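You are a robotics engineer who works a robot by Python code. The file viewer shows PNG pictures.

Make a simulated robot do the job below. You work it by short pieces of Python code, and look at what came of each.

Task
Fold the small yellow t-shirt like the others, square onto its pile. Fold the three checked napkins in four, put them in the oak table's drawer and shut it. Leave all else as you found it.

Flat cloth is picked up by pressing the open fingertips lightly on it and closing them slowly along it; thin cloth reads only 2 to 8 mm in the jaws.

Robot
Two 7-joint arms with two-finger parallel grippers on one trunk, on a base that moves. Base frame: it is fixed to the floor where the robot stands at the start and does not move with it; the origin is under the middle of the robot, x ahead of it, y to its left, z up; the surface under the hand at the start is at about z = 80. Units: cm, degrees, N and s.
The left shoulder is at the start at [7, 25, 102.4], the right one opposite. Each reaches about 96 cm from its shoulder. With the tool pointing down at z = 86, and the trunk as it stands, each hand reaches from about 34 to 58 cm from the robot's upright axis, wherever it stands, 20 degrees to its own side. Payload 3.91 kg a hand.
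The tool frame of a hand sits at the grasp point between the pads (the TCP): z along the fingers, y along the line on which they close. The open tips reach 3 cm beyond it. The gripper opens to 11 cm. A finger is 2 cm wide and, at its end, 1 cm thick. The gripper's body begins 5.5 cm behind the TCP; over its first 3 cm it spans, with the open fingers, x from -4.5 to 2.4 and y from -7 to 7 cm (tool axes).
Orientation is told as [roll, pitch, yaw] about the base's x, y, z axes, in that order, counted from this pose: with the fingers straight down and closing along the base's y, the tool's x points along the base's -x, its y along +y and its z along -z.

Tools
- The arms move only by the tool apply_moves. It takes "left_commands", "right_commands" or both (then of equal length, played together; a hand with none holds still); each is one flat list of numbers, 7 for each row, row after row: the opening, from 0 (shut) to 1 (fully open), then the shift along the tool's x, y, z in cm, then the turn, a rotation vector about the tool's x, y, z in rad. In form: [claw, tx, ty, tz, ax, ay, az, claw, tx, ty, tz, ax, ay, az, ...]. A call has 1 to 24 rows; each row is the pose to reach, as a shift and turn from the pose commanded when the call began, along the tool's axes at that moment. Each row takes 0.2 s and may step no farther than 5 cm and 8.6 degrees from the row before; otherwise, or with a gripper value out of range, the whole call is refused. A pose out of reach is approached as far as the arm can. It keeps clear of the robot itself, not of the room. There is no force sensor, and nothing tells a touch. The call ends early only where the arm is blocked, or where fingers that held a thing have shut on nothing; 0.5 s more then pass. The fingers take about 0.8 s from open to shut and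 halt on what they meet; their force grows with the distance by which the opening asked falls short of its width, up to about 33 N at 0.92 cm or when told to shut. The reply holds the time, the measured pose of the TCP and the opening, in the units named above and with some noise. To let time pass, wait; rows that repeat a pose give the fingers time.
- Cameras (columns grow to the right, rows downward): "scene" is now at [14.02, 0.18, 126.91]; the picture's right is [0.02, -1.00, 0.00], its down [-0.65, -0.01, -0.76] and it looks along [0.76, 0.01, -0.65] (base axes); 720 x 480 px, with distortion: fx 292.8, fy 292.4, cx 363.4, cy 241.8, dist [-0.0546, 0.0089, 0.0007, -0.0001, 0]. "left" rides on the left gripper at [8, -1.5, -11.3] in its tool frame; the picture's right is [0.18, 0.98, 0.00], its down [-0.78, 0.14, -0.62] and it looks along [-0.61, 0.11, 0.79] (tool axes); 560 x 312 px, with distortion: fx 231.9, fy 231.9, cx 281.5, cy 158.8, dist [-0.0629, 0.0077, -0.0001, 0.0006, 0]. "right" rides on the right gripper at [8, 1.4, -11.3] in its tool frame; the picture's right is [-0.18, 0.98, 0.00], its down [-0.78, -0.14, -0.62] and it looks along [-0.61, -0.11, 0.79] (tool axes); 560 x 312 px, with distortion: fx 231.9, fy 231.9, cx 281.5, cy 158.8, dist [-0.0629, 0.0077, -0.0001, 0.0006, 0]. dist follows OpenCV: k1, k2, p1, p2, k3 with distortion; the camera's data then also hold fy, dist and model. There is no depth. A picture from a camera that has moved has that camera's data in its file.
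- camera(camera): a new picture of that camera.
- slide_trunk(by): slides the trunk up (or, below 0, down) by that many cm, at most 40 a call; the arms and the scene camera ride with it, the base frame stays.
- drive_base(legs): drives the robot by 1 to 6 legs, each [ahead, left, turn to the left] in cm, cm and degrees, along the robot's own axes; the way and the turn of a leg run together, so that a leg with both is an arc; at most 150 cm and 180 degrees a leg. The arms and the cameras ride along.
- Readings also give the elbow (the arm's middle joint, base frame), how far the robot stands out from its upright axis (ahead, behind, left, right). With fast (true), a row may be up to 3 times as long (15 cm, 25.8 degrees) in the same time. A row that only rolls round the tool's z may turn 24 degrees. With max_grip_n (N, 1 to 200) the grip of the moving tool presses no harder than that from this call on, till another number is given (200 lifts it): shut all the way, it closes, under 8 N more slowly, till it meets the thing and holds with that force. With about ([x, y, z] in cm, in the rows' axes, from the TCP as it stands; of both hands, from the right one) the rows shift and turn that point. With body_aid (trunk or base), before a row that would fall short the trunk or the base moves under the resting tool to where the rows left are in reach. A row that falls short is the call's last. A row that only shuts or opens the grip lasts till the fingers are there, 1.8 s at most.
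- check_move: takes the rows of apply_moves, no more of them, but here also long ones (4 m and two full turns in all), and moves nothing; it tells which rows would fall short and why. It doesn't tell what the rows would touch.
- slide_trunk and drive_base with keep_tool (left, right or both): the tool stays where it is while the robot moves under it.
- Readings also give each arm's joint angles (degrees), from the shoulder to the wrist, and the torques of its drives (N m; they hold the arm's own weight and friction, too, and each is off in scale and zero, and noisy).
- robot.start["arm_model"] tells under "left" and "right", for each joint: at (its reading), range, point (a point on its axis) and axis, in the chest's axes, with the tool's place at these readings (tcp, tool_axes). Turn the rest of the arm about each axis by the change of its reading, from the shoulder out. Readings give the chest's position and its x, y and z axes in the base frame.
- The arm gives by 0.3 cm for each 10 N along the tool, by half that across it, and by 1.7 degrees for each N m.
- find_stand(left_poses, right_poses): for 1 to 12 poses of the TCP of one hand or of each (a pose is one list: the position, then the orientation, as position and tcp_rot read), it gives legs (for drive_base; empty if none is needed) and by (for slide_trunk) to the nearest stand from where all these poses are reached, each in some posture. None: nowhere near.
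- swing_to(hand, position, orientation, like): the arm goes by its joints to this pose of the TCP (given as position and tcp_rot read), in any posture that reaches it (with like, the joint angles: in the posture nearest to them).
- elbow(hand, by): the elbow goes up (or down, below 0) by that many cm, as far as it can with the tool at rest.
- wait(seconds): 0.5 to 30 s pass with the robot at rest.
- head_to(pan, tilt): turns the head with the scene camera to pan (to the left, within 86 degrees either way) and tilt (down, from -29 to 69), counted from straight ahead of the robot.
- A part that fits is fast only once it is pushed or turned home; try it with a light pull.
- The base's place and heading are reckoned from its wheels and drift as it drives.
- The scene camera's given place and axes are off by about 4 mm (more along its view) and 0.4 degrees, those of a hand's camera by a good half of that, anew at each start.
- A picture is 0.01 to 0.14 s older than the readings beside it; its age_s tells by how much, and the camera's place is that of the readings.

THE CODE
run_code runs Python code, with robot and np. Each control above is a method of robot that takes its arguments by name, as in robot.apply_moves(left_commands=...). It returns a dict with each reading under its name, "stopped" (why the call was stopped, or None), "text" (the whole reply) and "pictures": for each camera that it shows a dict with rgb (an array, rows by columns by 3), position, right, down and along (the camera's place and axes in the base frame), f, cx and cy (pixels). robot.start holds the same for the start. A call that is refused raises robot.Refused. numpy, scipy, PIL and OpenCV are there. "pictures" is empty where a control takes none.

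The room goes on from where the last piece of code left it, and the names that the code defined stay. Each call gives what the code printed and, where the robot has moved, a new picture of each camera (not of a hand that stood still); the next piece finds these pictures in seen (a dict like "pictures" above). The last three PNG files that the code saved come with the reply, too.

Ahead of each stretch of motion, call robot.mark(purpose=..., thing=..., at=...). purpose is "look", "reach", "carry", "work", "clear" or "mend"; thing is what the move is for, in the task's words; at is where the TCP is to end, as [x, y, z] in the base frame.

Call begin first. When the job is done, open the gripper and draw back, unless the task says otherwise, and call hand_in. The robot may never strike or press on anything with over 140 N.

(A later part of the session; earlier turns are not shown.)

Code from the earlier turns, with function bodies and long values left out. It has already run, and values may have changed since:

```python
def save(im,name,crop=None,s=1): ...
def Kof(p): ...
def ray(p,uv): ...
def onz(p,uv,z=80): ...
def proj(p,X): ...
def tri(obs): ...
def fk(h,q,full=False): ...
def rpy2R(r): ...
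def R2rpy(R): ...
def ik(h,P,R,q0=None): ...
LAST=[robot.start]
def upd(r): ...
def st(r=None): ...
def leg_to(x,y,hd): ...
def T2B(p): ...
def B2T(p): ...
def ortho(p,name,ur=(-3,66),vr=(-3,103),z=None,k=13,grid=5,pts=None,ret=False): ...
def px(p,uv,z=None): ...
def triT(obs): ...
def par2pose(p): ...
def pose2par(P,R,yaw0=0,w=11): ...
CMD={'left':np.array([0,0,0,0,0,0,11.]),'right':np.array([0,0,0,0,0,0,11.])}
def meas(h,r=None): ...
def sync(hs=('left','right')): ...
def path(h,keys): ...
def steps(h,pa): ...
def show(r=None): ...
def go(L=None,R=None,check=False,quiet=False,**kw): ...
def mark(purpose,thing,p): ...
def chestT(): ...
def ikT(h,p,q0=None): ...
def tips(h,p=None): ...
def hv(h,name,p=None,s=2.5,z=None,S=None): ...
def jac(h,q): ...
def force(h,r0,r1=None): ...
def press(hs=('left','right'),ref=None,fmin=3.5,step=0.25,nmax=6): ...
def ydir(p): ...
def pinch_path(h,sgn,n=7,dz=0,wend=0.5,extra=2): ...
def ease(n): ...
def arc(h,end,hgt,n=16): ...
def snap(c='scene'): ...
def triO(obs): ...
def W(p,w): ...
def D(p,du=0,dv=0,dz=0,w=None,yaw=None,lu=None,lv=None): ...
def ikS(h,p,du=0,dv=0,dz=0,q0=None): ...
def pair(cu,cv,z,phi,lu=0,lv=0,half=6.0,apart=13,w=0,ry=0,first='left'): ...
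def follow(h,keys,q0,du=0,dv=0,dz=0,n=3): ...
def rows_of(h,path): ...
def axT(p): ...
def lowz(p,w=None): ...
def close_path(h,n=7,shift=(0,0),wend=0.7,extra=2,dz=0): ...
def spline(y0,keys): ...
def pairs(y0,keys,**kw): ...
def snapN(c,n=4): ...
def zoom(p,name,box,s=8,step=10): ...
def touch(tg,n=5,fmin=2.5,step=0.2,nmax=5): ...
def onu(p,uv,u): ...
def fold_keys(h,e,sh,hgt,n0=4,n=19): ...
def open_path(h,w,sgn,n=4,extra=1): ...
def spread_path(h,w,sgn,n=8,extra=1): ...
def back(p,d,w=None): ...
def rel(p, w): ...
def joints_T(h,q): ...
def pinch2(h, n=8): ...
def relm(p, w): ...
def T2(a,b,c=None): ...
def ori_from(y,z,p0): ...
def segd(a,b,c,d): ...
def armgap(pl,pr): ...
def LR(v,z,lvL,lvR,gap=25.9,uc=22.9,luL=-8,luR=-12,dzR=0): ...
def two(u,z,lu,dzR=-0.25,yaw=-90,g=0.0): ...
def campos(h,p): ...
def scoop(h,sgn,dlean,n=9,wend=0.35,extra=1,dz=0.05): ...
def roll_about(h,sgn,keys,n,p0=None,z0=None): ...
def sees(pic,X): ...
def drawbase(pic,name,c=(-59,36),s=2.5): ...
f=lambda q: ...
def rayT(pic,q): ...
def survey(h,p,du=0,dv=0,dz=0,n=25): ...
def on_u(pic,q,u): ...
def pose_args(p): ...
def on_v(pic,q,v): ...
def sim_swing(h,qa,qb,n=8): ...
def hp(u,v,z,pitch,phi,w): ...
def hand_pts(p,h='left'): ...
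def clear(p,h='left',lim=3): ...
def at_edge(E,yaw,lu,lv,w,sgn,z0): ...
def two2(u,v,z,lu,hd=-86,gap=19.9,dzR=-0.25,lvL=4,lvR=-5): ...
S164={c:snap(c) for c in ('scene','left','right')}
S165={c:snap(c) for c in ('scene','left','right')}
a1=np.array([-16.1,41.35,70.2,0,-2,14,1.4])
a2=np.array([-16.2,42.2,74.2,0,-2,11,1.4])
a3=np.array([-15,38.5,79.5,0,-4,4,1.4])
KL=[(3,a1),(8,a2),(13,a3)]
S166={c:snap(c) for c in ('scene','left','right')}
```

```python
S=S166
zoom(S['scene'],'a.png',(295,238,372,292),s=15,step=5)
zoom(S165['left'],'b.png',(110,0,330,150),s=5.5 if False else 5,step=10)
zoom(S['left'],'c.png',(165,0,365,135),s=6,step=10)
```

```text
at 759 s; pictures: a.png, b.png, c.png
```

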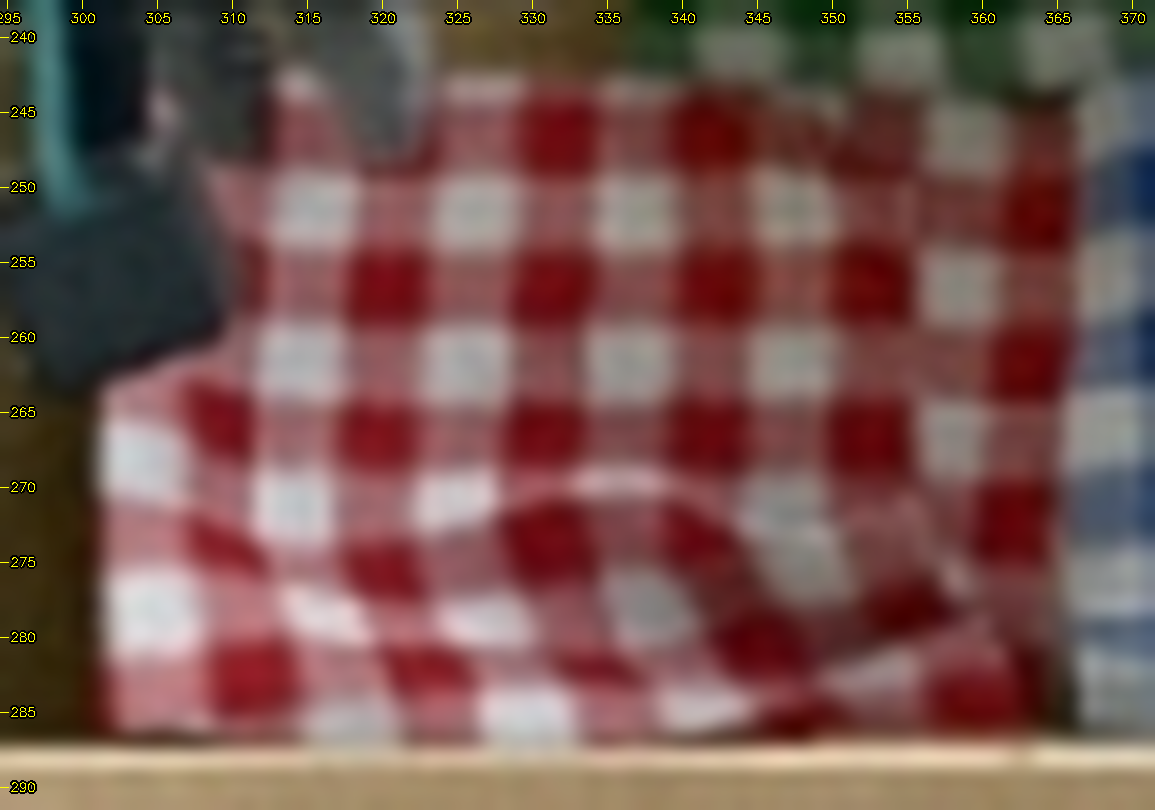

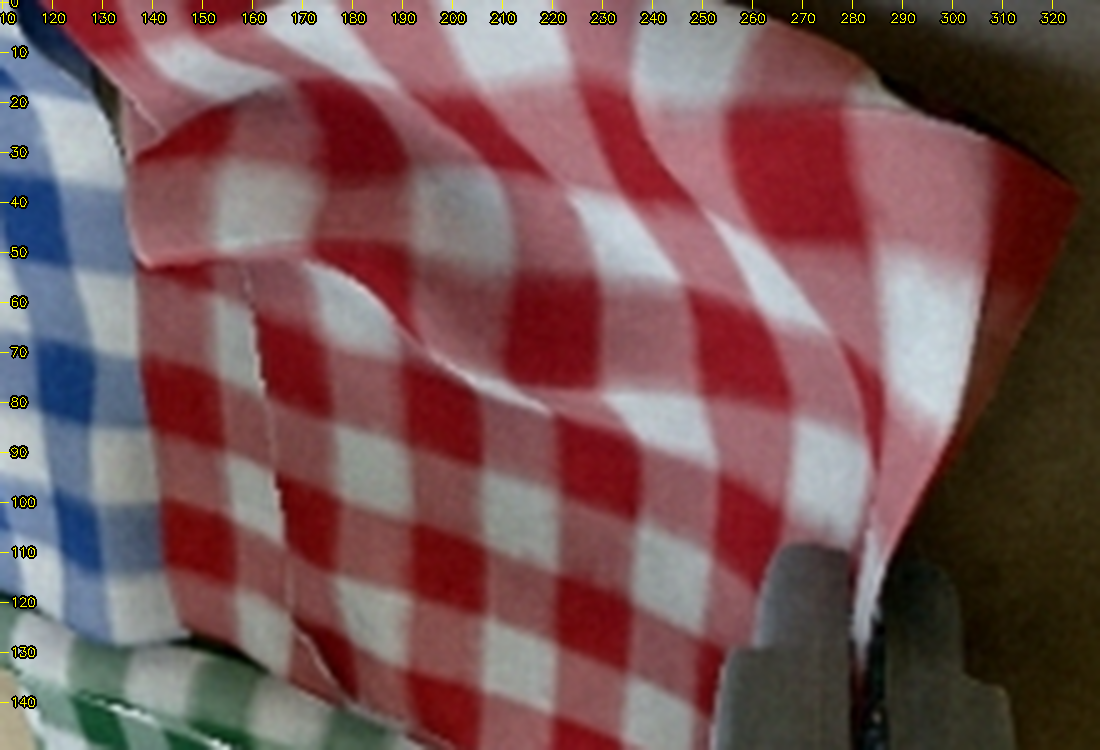

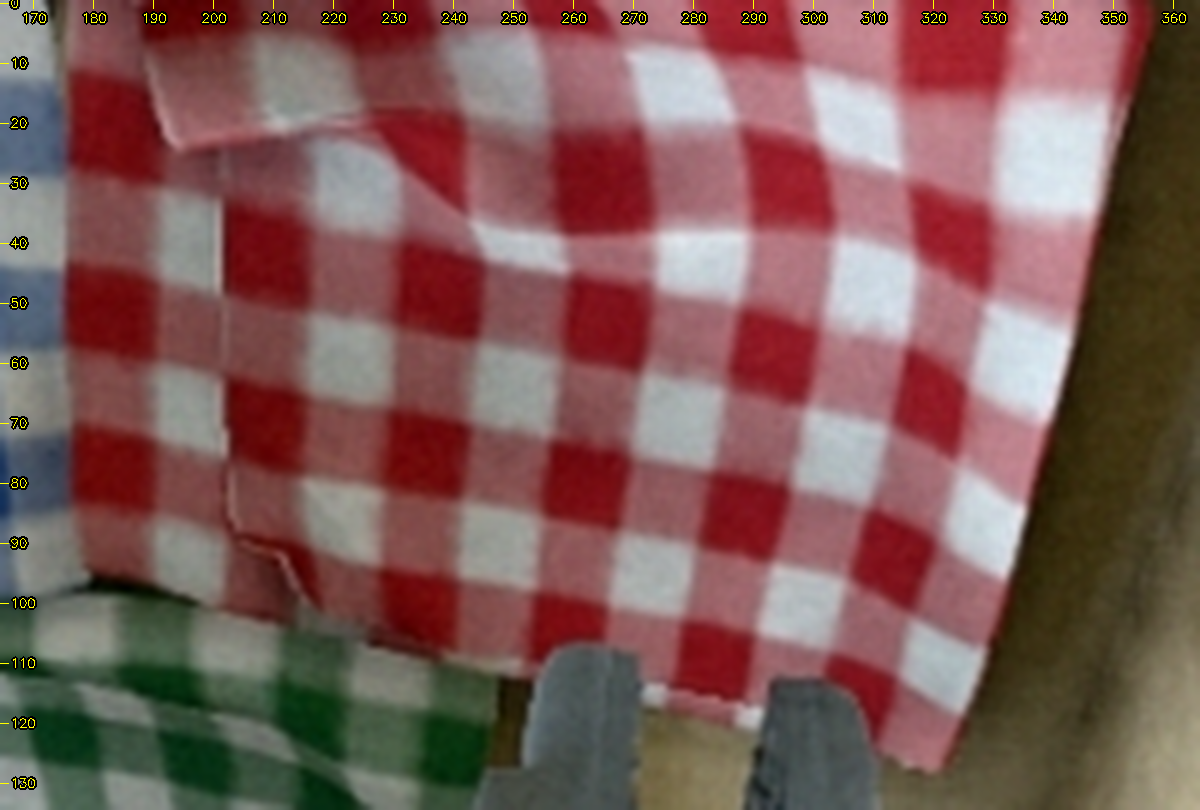

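```python
for n,a,b in (('flat white r4',(336.3,261.7),(212.5,101)),('crest1 white',(348,275),(161.5,41)),('valley white',(338,278.5),(202,44)),('crest2 white hem',(352.5,282.7),(151,17)),('crest2 white',(342,285),(176,8)),('crest2 white b',(330,285),(211,7)),('crest2 c',(318,286),(247,9))):
    print(n,triT([(S166['scene'],a),(S165['left'],b)]))
print(triT([(S165['left'],(139,52.5)),(S166['left'],(194,24.5))]),triT([(S165['left'],(202,44)),(S166['left'],(248,14))]),triT([(S165['left'],(212.5,101)),(S166['left'],(250.5,64.5))]))
print(triT([(S166['scene'],(304,278)),(S166['left'],(340,25))]))
```

```text
flat white r4 (array([-14.65,  34.54,  68.78]), array([0.29, 0.29]))
crest1 white (array([-19.02,  31.28,  70.3 ]), array([0.23, 0.23]))
valley white (array([-19.37,  33.94,  69.14]), array([0.07, 0.07]))
crest2 white hem (array([-20.6 ,  30.11,  69.73]), array([0.07, 0.07]))
crest2 white (array([-21.52,  32.77,  70.18]), array([0.07, 0.07]))
crest2 white b (array([-21.96,  35.78,  70.82]), array([0.27, 0.27]))
crest2 c (array([-22.51,  38.64,  71.83]), array([0.21, 0.21]))
(array([-18.02,  29.31,  70.62]), array([0.03, 0.03])) (array([-19.39,  33.83,  68.97]), array([0., 0.])) (array([-14.69,  34.41,  68.51]), array([0.12, 0.12]))
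(array([-20.85,  41.72,  73.65]), array([0.16, 0.16]))
at 759 s; pictures: none, as the robot has not moved
```

```python
KL=[(5,[-19.3,38.2,75.3,0,1,0,2.6]),(9,[-20.4,39.8,71.8,0,4,0,2.6]),(13,[-20.9,40.6,69.45,0,4,0,2.6]),(14,[-20.95,40.65,69.35,0,4,0,2.6]),(19,[-19.5,37.5,75.5,0,2,0,2.6])]
print([clear(p,lim=1.3) for p in path('left',KL)]);go(KL,None,check=True)
mark('work','red checked napkin',KL[3][1])
go(KL,None)
S167={c:snap(c) for c in ('scene','left')}
zoom(S167['scene'],'a.png',(270,190,440,305),s=7);hv('left','b.png',S=S167,z=68.4)
```

```text
[{}, {}, {}, {}, {}, {}, {}, {}, {}, {}, {}, {'fing-floor': 1.2}, {'fing-floor': 0.9}, {'fing-floor': 0.8}, {}, {}, {}, {}, {}]
{'left': array([2.1, 1.7])} every row is in reach
stopped: None t 763.5
l meas [-19.47  37.63  75.47   0.08   2.3   -0.1    2.46] cmd [-19.5  37.5  75.5   0.    2.    0.    2.6] 
   q [81.3, 30.2, -119.4, 119.7, 67.1, -65.3, 96.2] tq [20.93, -0.52, 7.99, 3.33, -0.21, 0.34, 0.04]
r meas [ -1.99  -7.87  98.99 129.98 -14.03 -10.04   2.98] cmd [ -2.  -8.  99. 130. -14. -10.   3.] 
   q [80.6, 70.6, -78.5, 112.8, -94.0, 76.4, 92.0] tq [21.5, 4.02, 11.6, 1.24, -0.14, -0.46, 0.24]
at 763 s; pictures: scene, left, a.png, b.png
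```

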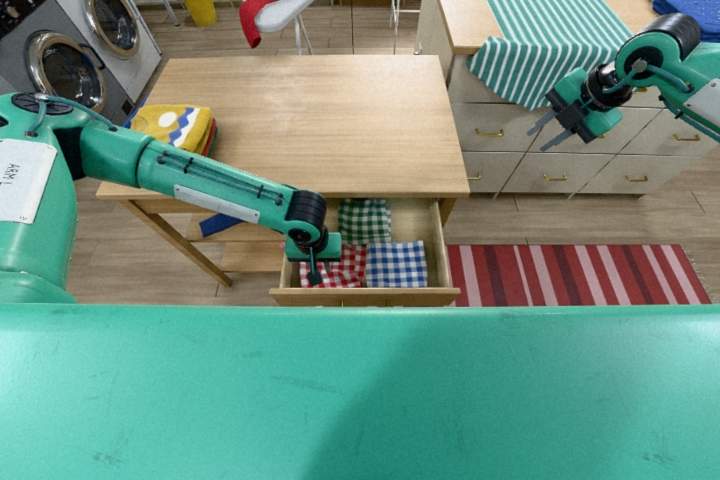

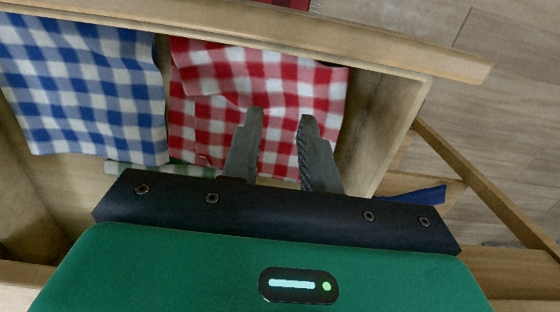

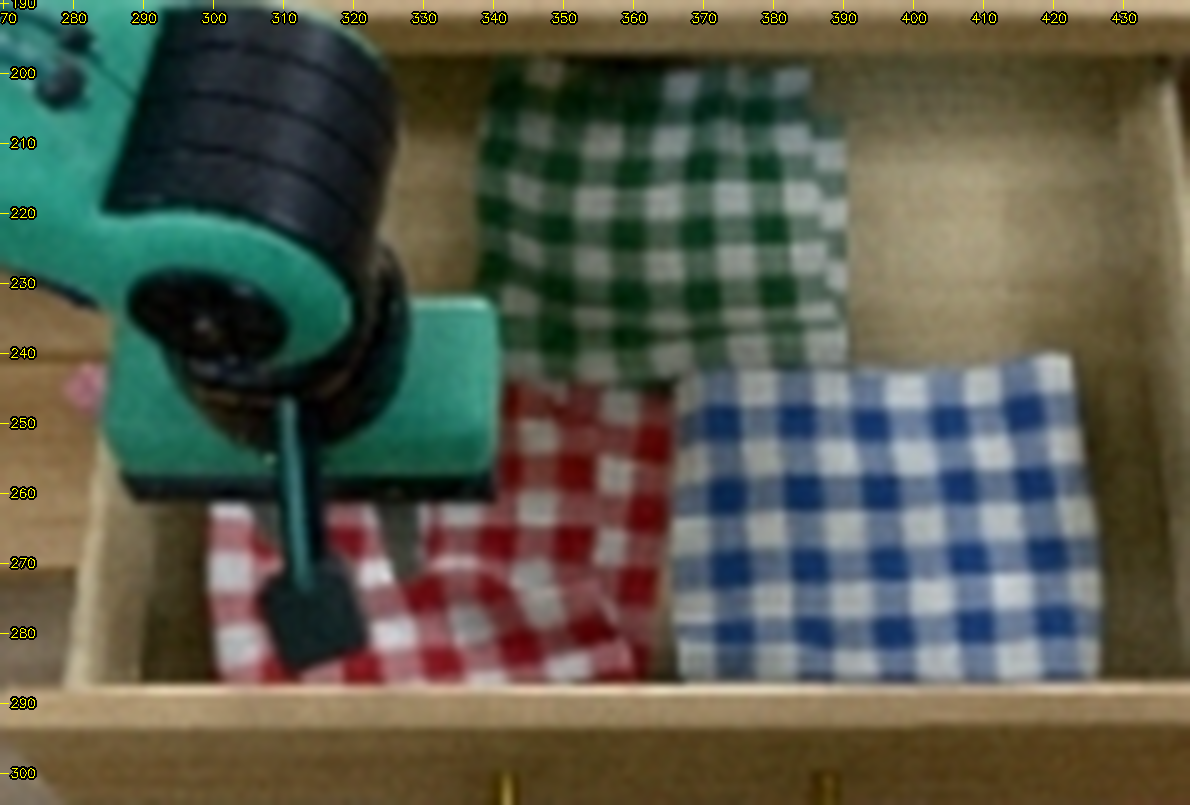

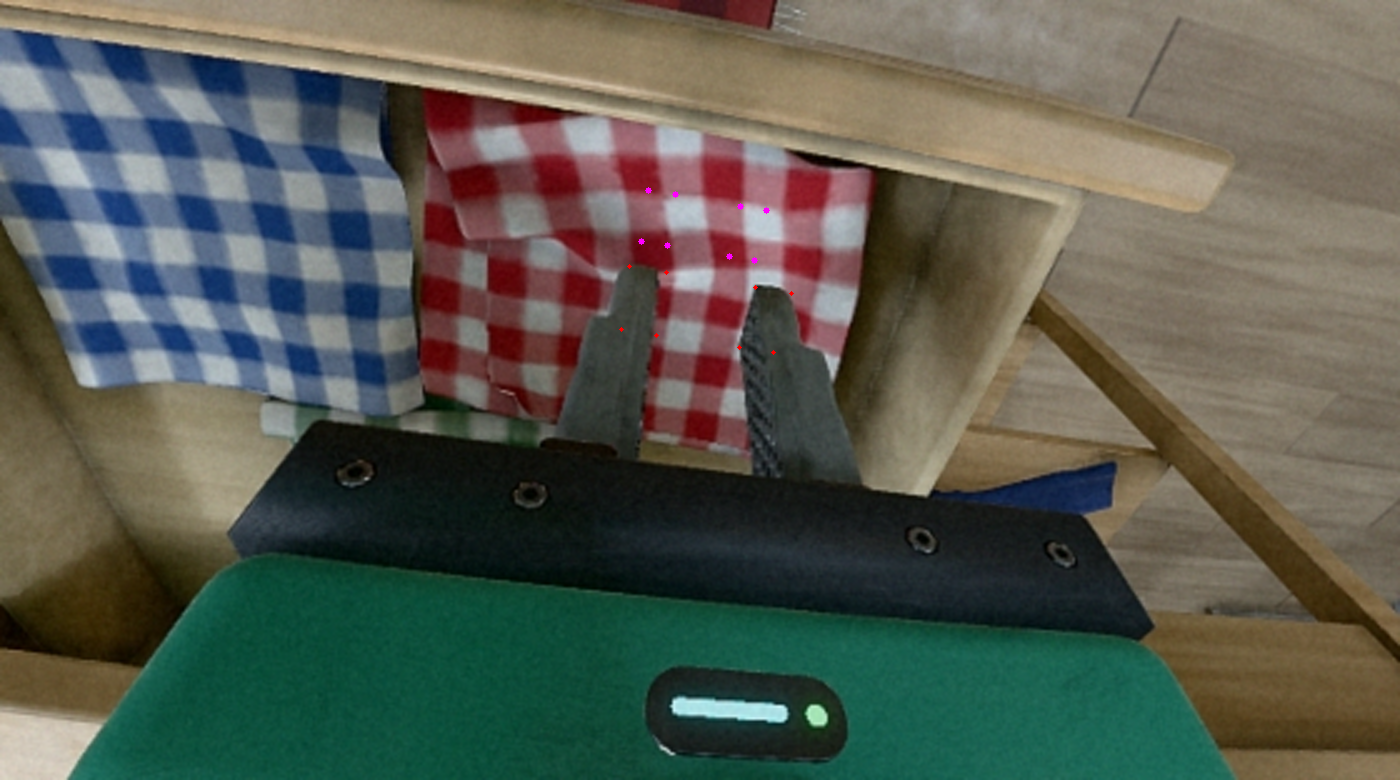

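```python
S=S167
print(triT([(S['scene'],(303.3,281.3)),(S['left'],f((843,222)))]),triT([(S['scene'],(302.5,271)),(S['left'],f((833,305)))]),triT([(S['scene'],(347,274.5)),(S['left'],f((520,215)))]),triT([(S['scene'],(335.5,261.7+1.2)),(S['left'],f((610,325)))]))
zoom(S['left'],'a.png',(160,25,360,185),s=6);zoom(S['scene'],'b.png',(295,238,372,292),s=15,step=5)
```

```text
(array([-21.06,  42.3 ,  71.05]), array([0.35, 0.35])) (array([-16.61,  43.84,  67.48]), array([0.11, 0.11])) (array([-19.51,  31.48,  71.56]), array([0.36, 0.36])) (array([-15.13,  34.67,  69.56]), array([0.11, 0.11]))
at 763 s; pictures: a.png, b.png
```

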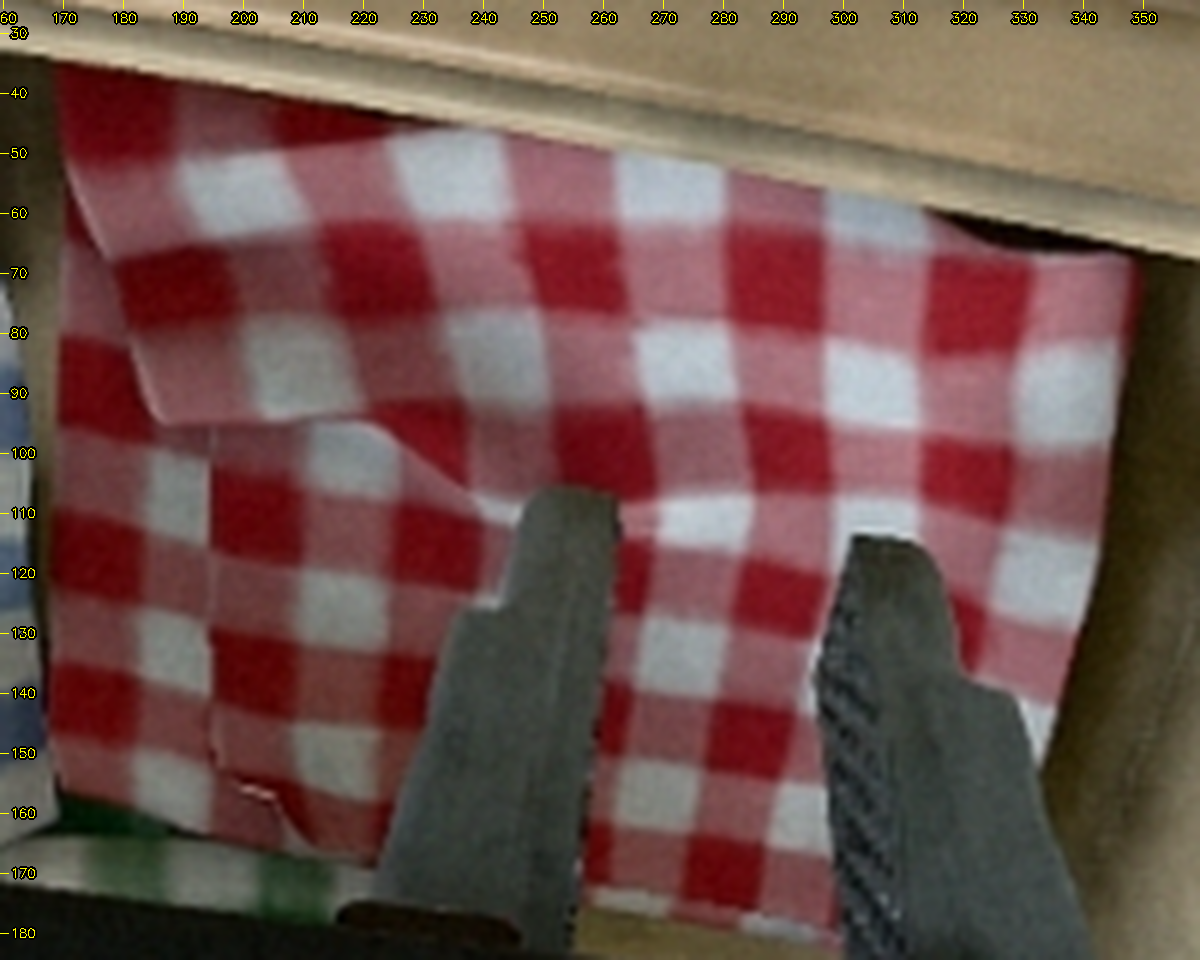

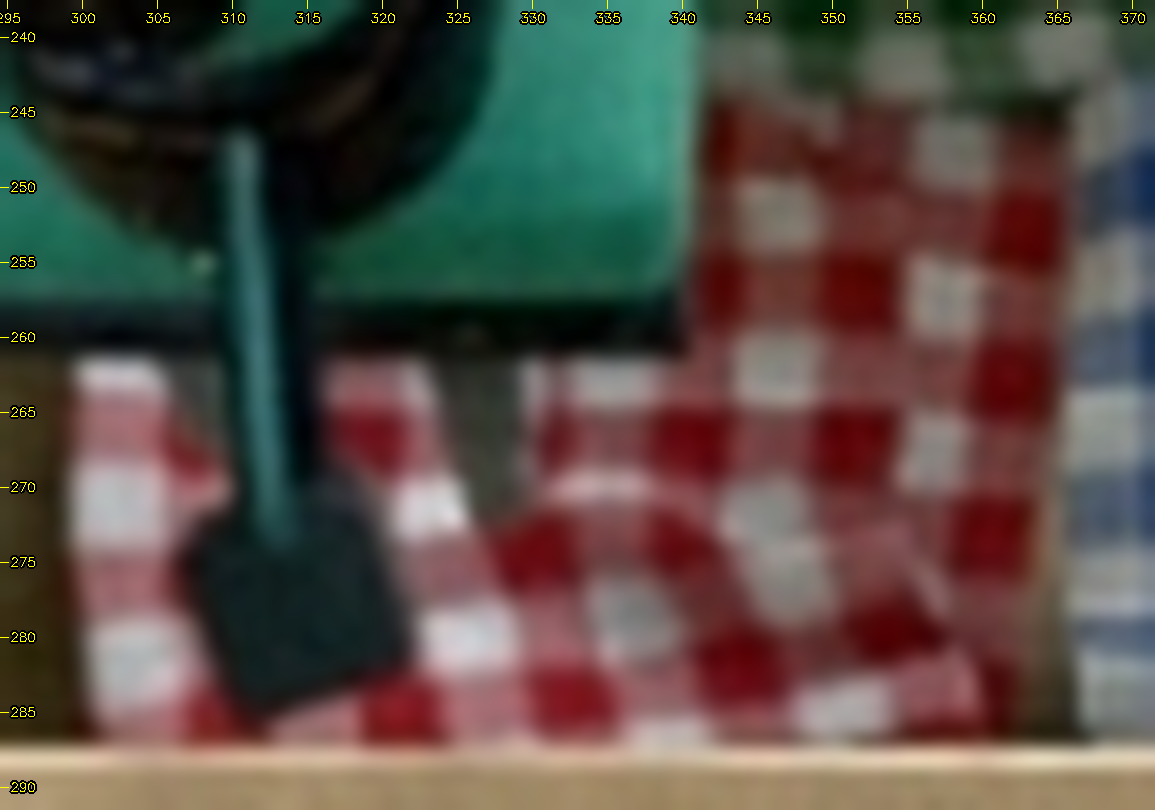

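```python
S=S167
print('panel top outer/inner',[px(S['left'],f(q),77.2).round(1) for q in ((640,2),(900,62),(1232,155),(1198,211),(700,115),(300,50))])
def pushp(uc,zc,th,v=27,lv=3):
    t=np.radians(th);return np.array([uc-np.cos(t),v,zc-np.sin(t),0,-th,lv,0.0])
KL=[(5,[-19.2,32,73,0,2,0,2.6]),(8,[-19,31,69.5,0,2,0,2.6]),(9,[-19,31,69.35,0,2,0,2.6]),(14,[-19,30,77,0,0,1,2.0]),(18,[-21,28.5,82,0,-3,2,1.0])]
print([clear(p,lim=1.3) for p in path('left',KL)]);go(KL,None,check=True)
q=None
for p in ([-28.8,27,81,0,-10,3,0],pushp(-27.6,75,12),pushp(-20,75,24),pushp(-10,74.6,42),pushp(2,74.3,50)):
    q,e=ikT('left',np.array(p,float),q0=q);print(np.round(p,1),q,e,campos('left',p).round(1),joints_T('left',q)[[3,5]].tolist(),{k:v for k,v in clear(p,lim=3).items() if 'top' in k})
```

```text
panel top outer/inner [array([-26.5,  35.1,  77.2]), array([-26.4,  40.3,  77.2]), array([-26.3,  48.3,  77.2]), array([-25. ,  48.3,  77.2]), array([-24.7,  36.6,  77.2]), array([-24.7,  28.6,  77.2])]
[{}, {}, {}, {}, {}, {}, {}, {'fing-floor': 1.0}, {'fing-floor': 0.8}, {}, {}, {}, {}, {}, {}, {}, {}, {}]
{'left': array([2. , 1.1])} every row is in reach
[-28.8  27.   81.    0.  -10.    3.    0. ] [  77.   12. -114.  132.   53.  -83.  127.] 0.0 [-39.2  26.2  93.8] [[-13.2, 58.8, 109.8], [-32.7, 28.2, 102.3]] {}
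[-28.6  27.   74.8   0.  -12.    3.    0. ] [  72.   11. -120.  127.   43.  -81.  127.] 0.0 [-39.4  26.2  87.2] [[-14.1, 58.2, 106.3], [-33.4, 28.2, 96.4]] {}
[-20.9  27.   74.6   0.  -24.    3.    0. ] [  75.   11. -122.  122.   35.  -81.  126.] 0.0 [-34.1  26.1  84.5] [[-13.5, 58.2, 108.2], [-29.9, 27.9, 94.8]] {}
[-10.7  27.   73.9   0.  -42.    3.    0. ] [  76.   10. -127.  113.   20.  -82.  128.] 0.0 [-26.3  26.   79.3] [[-13.3, 57.7, 108.8], [-25.7, 28.1, 90.2]] {}
[  1.4  27.   73.5   0.  -50.    3.    0. ] [  78.   10. -127.   97.   16.  -71.  125.] 0.0 [-14.8  26.   76.7] [[-12.9, 57.6, 110.1], [-15.0, 28.2, 87.7]] {'body-top': 2.8, 'fing-top': 1.2}
at 763 s; pictures: scene
```

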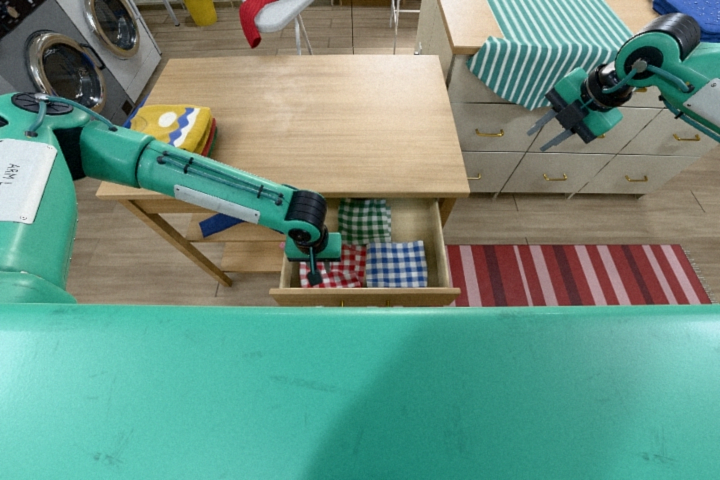

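```python
mark('work','red checked napkin',KL[2][1])
go(KL,None)
S168={c:snap(c) for c in ('scene','left','right')}
zoom(S168['scene'],'a.png',(270,190,460,305),s=6);hv('left','b.png',S=S168,z=68.4);ortho(S168['left'],'o.png',ur=(-28,8),vr=(4,50),z=69.3,k=24,grid=5)
```

```text
stopped: None t 767.9
l meas [-20.97  28.64  81.9    0.13  -2.81   2.09   0.9 ] cmd [-21.   28.5  82.    0.   -3.    2.    1. ] 
   q [84.3, 19.0, -112.3, 123.1, 68.0, -72.0, 109.1] tq [20.7, -1.54, 8.68, 1.97, -0.09, 0.35, -0.03]
r meas [ -1.98  -7.88  99.   129.98 -14.03 -10.04   2.98] cmd [ -2.  -8.  99. 130. -14. -10.   3.] 
   q [80.7, 70.6, -78.4, 112.8, -93.9, 76.6, 92.0] tq [20.85, 4.24, 12.03, 1.4, -0.08, -0.54, 0.22]
at 768 s; pictures: scene, left, a.png, b.png, o.png
```

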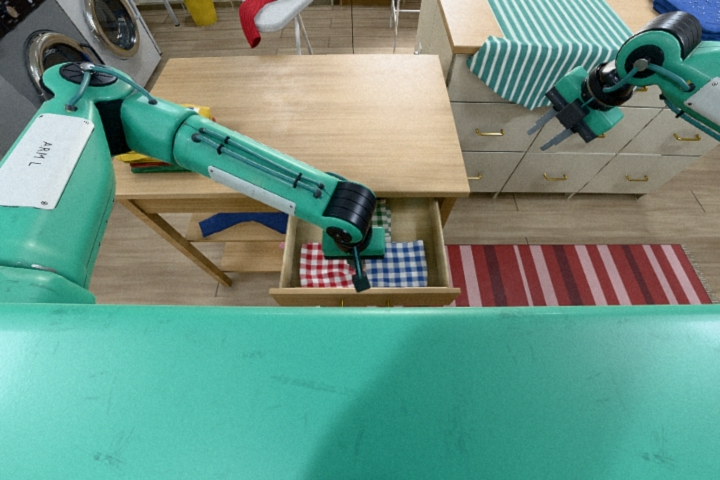

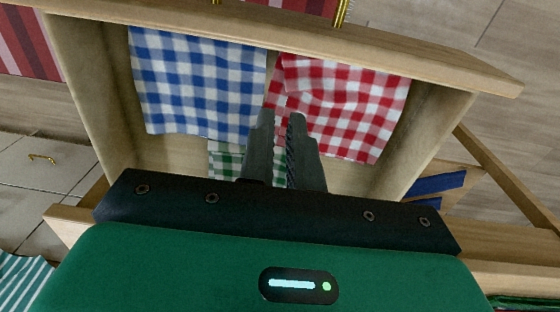

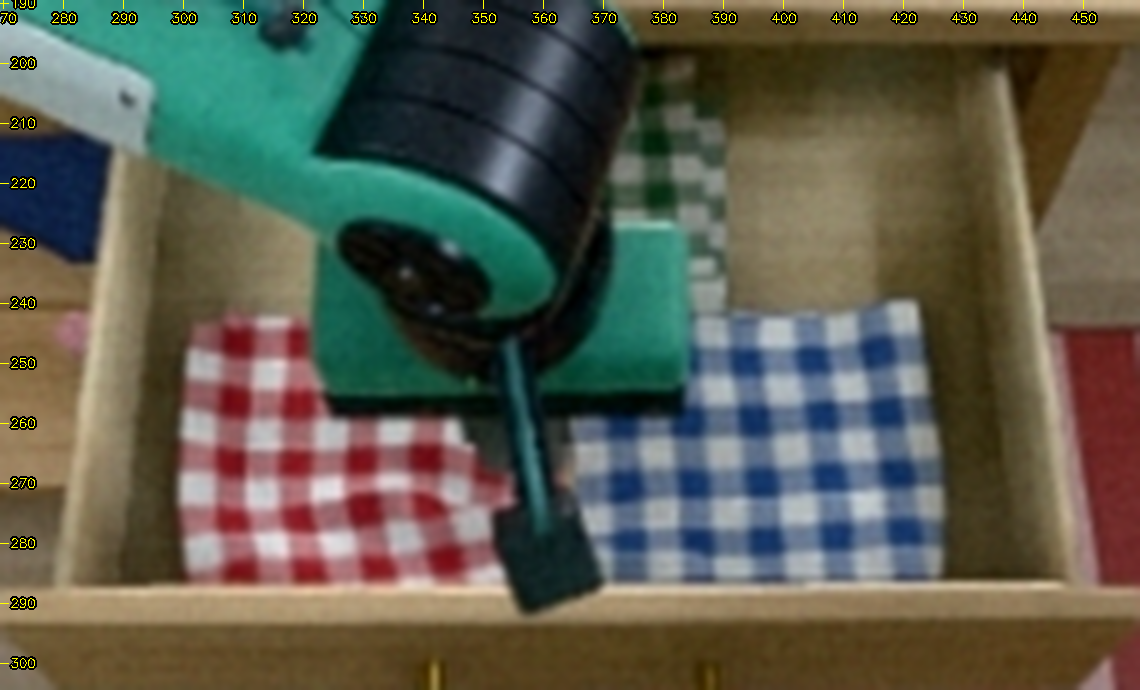

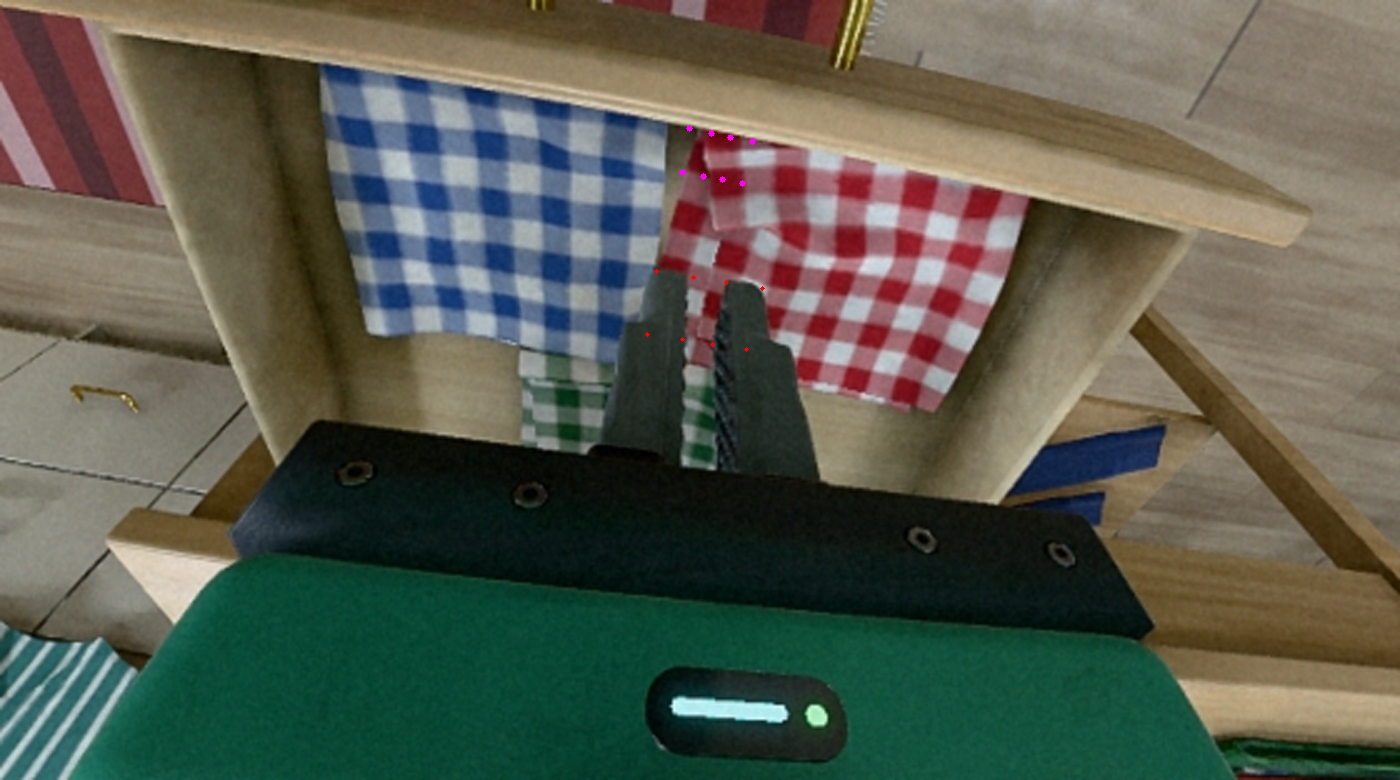

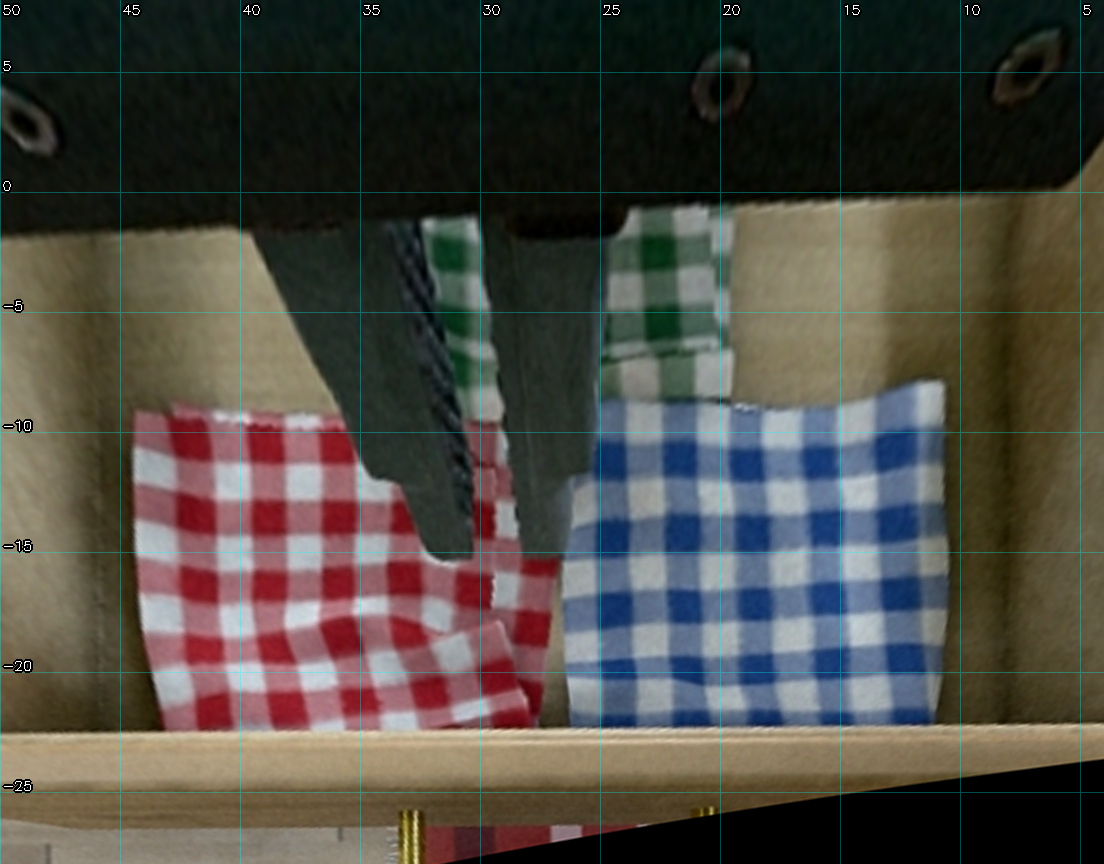

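```python
def pushp(uc,zc,th,v=27,lv=2,w=1.0):
    t=np.radians(th);return np.array([uc-np.cos(t),v,zc-np.sin(t),0,-th,lv,w])
KL=[(5,[-28,27.3,81,0,-9,2,1.0]),(7,[-28.9,27,78.3,0,-11,2,1.0]),(11,pushp(-27.4,75,13))]
print([clear(p,lim=1.5) for p in path('left',KL)]);go(KL,None,check=True)
mark('reach',"oak table's drawer",KL[-1][1])
go(KL,None,quiet=True)
ref=LAST[0];S169={c:snap(c) for c in ('left',)}
KP=[(3,pushp(-25.8,75,16)),(9,pushp(-17.5,74.9,29)),(16,pushp(-6.5,74.5,45)),(23,pushp(1.2,74.3,50))]
print([{k:v for k,v in clear(p,lim=1.5).items() if 'top' in k} for p in path('left',KP)]);go(KP,None,check=True)
hv('left','a.png',S=S169,z=68.4)
```

```text
[{}, {}, {}, {}, {}, {}, {}, {}, {}, {'fing-front': 1.5}, {'fing-front': 1.4}]
{'left': array([2. , 1.6])} every row is in reach
[{}, {}, {}, {}, {}, {}, {}, {}, {}, {}, {}, {}, {}, {}, {}, {}, {}, {}, {}, {}, {}, {}, {}]
{'left': array([1.6, 2.7])} every row is in reach
at 771 s; pictures: scene, left, a.png
```

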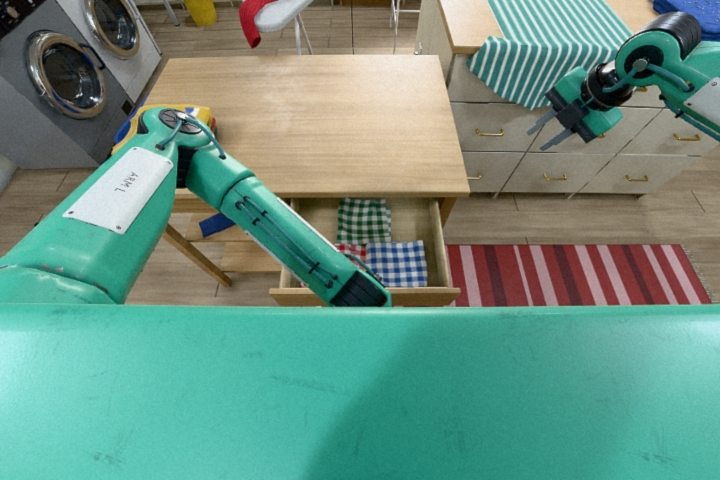

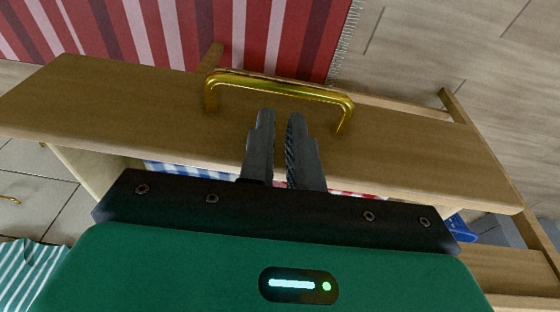

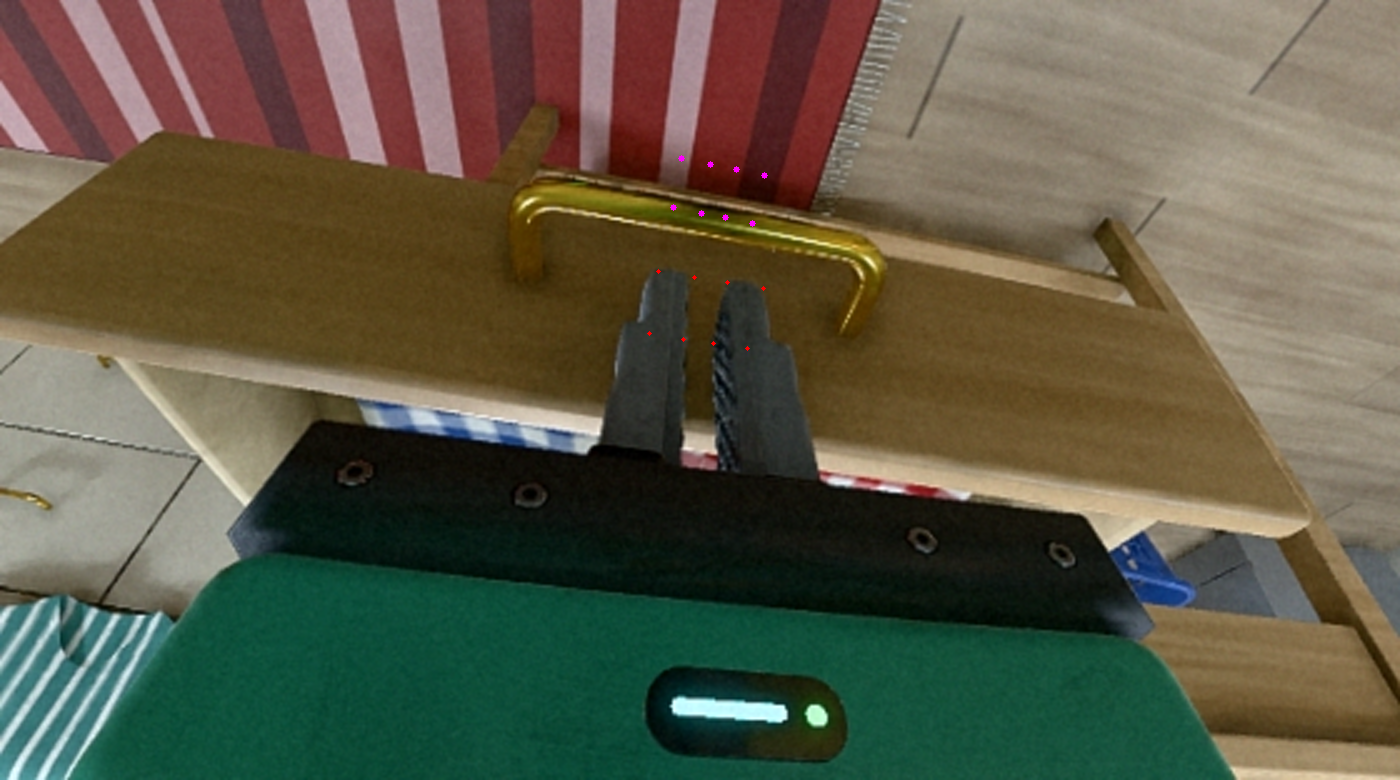

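```python
mark('work',"oak table's drawer",pushp(2.3,74.3,50))
go(KP,None);r1=LAST[0]
S170={c:snap(c) for c in ('scene','left','right')}
hv('left','a.png',S=S170,z=68.4);zoom(S170['scene'],'b.png',(200,160,480,260),s=4);hv('right','c.png',S=S170)
```

```text
stopped: None t 775.4
l meas [  0.4   27.16  73.49  -0.03 -49.71   1.79   0.9 ] cmd [  0.56  27.    73.53   0.   -50.     2.     1.  ] 
   q [74.8, 11.1, -124.1, 98.5, 14.1, -74.4, 121.9] tq [25.8, -1.59, 8.78, -0.11, -1.33, -0.15, 0.09]
r meas [ -2.02  -7.88  99.   129.98 -14.03 -10.04   2.98] cmd [ -2.  -8.  99. 130. -14. -10.   3.] 
   q [80.7, 70.5, -78.4, 112.8, -93.9, 76.6, 92.1] tq [22.73, 4.32, 11.41, 1.84, -0.1, -0.4, 0.26]
at 775 s; pictures: scene, left, a.png, b.png, c.png
```

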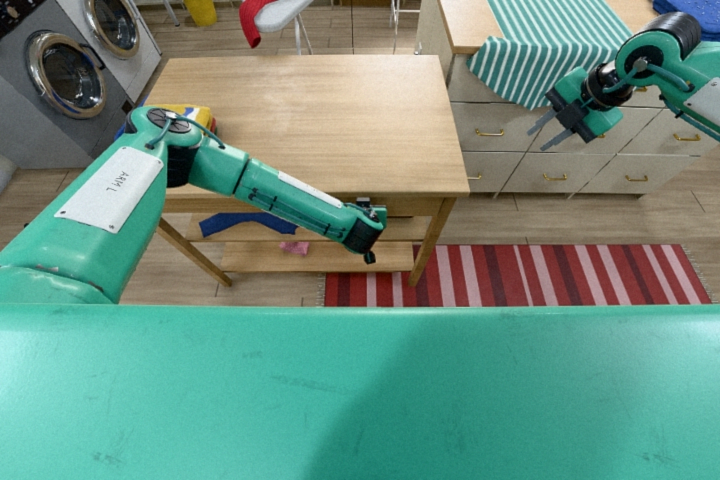

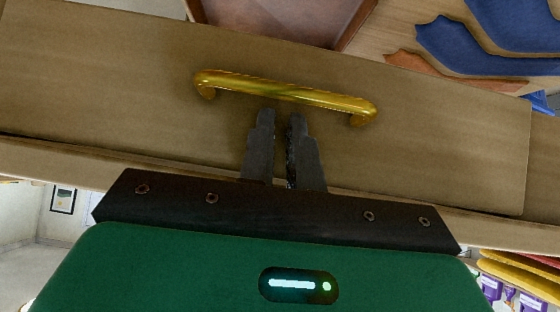

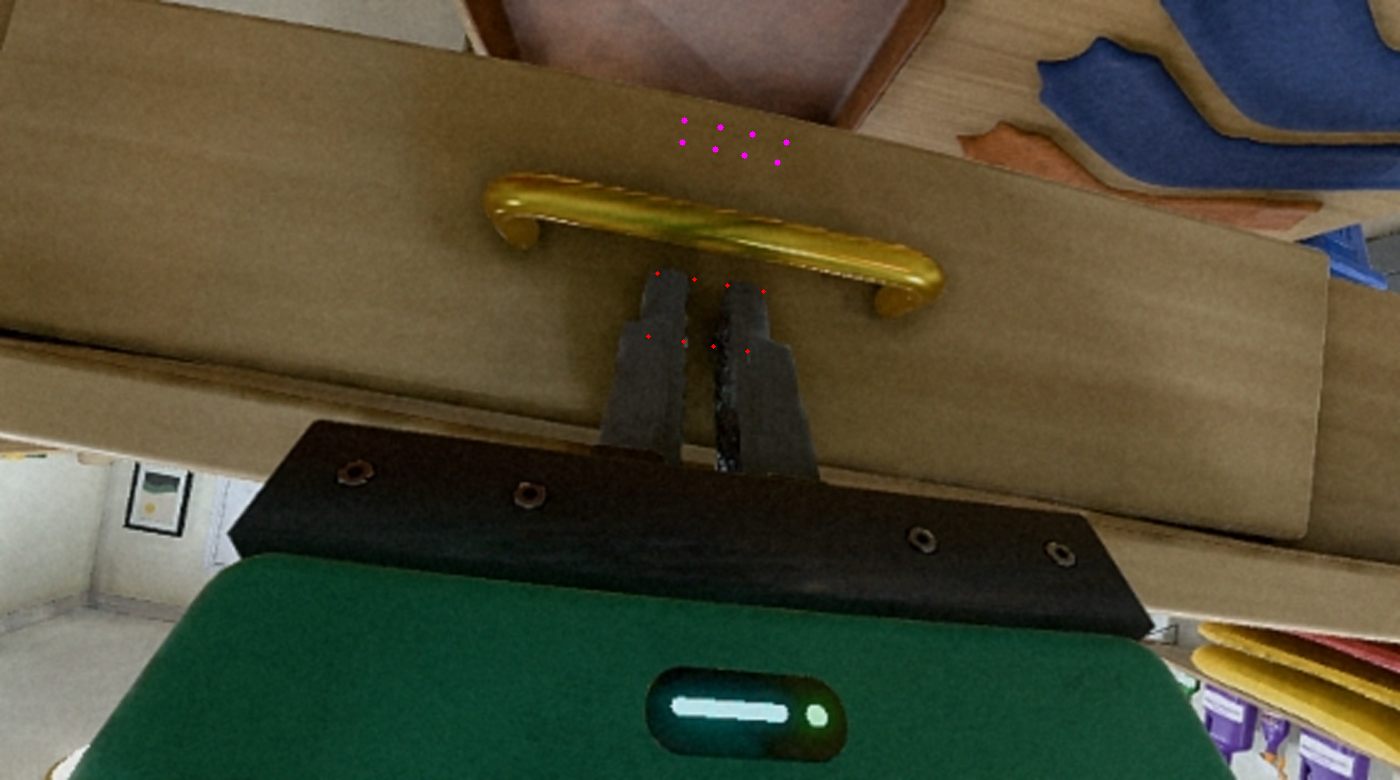

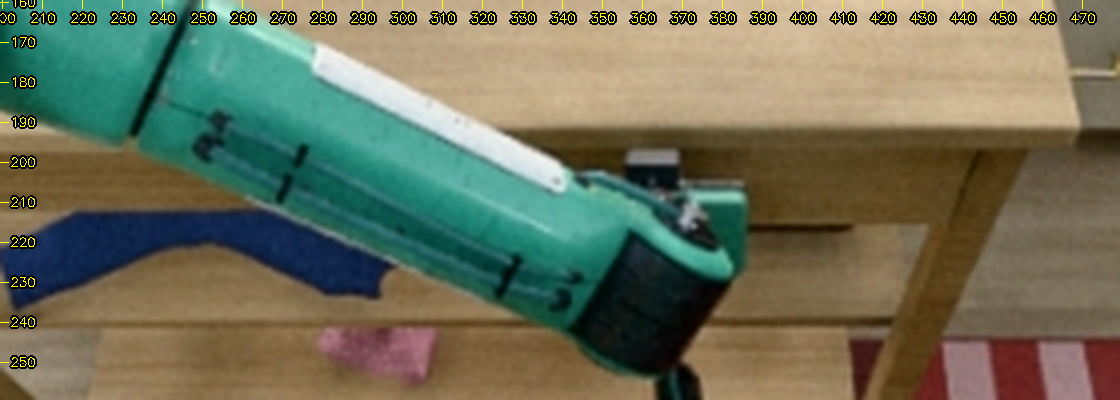

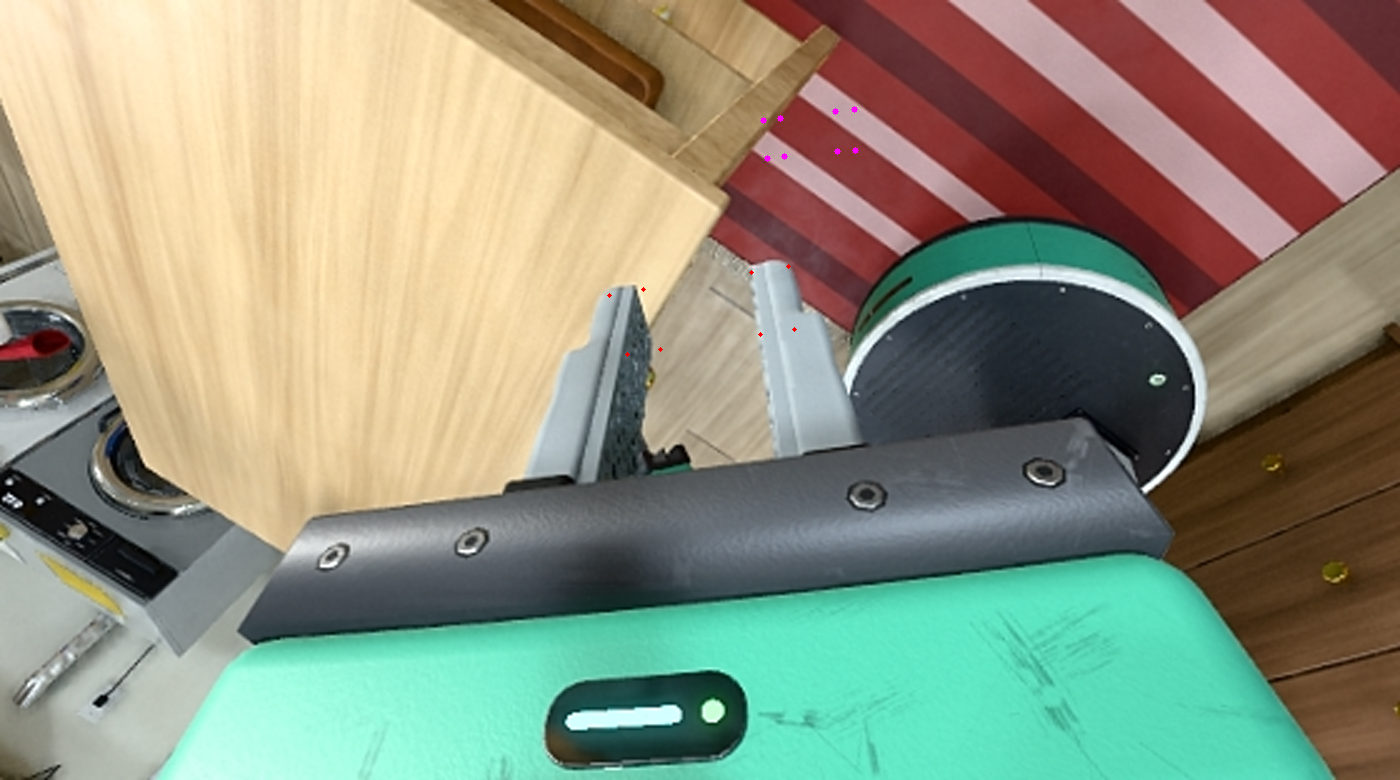

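```python
for uc,n in ((2.2,4),(2.55,2),(2.9,2),(3.25,2),(3.6,2)):
    go([(n,pushp(uc,74.3,50))],None,quiet=True)
    F=force('left',r1);m=meas('left');print(uc,'lag %.2f'%(CMD['left'][0]-m[0]),F.round(1),LAST[0]['stopped'])
    if F[0]<-7 or LAST[0]['stopped']: break
S171={c:snap(c) for c in ('scene','left')}
hv('left','a.png',S=S171,z=68.4);zoom(S171['scene'],'b.png',(200,160,480,260),s=4)
```

```text
2.2 lag 0.17 [ 0.5 -0.  -0.5] None
2.55 lag 0.19 [-0.4 -0.7  1. ] None
2.9 lag 0.21 [ 0.3 -1.4 -0.2] None
3.25 lag 0.54 [-8.3  0.9 -0.1] None
at 778 s; pictures: scene, left, a.png, b.png
```

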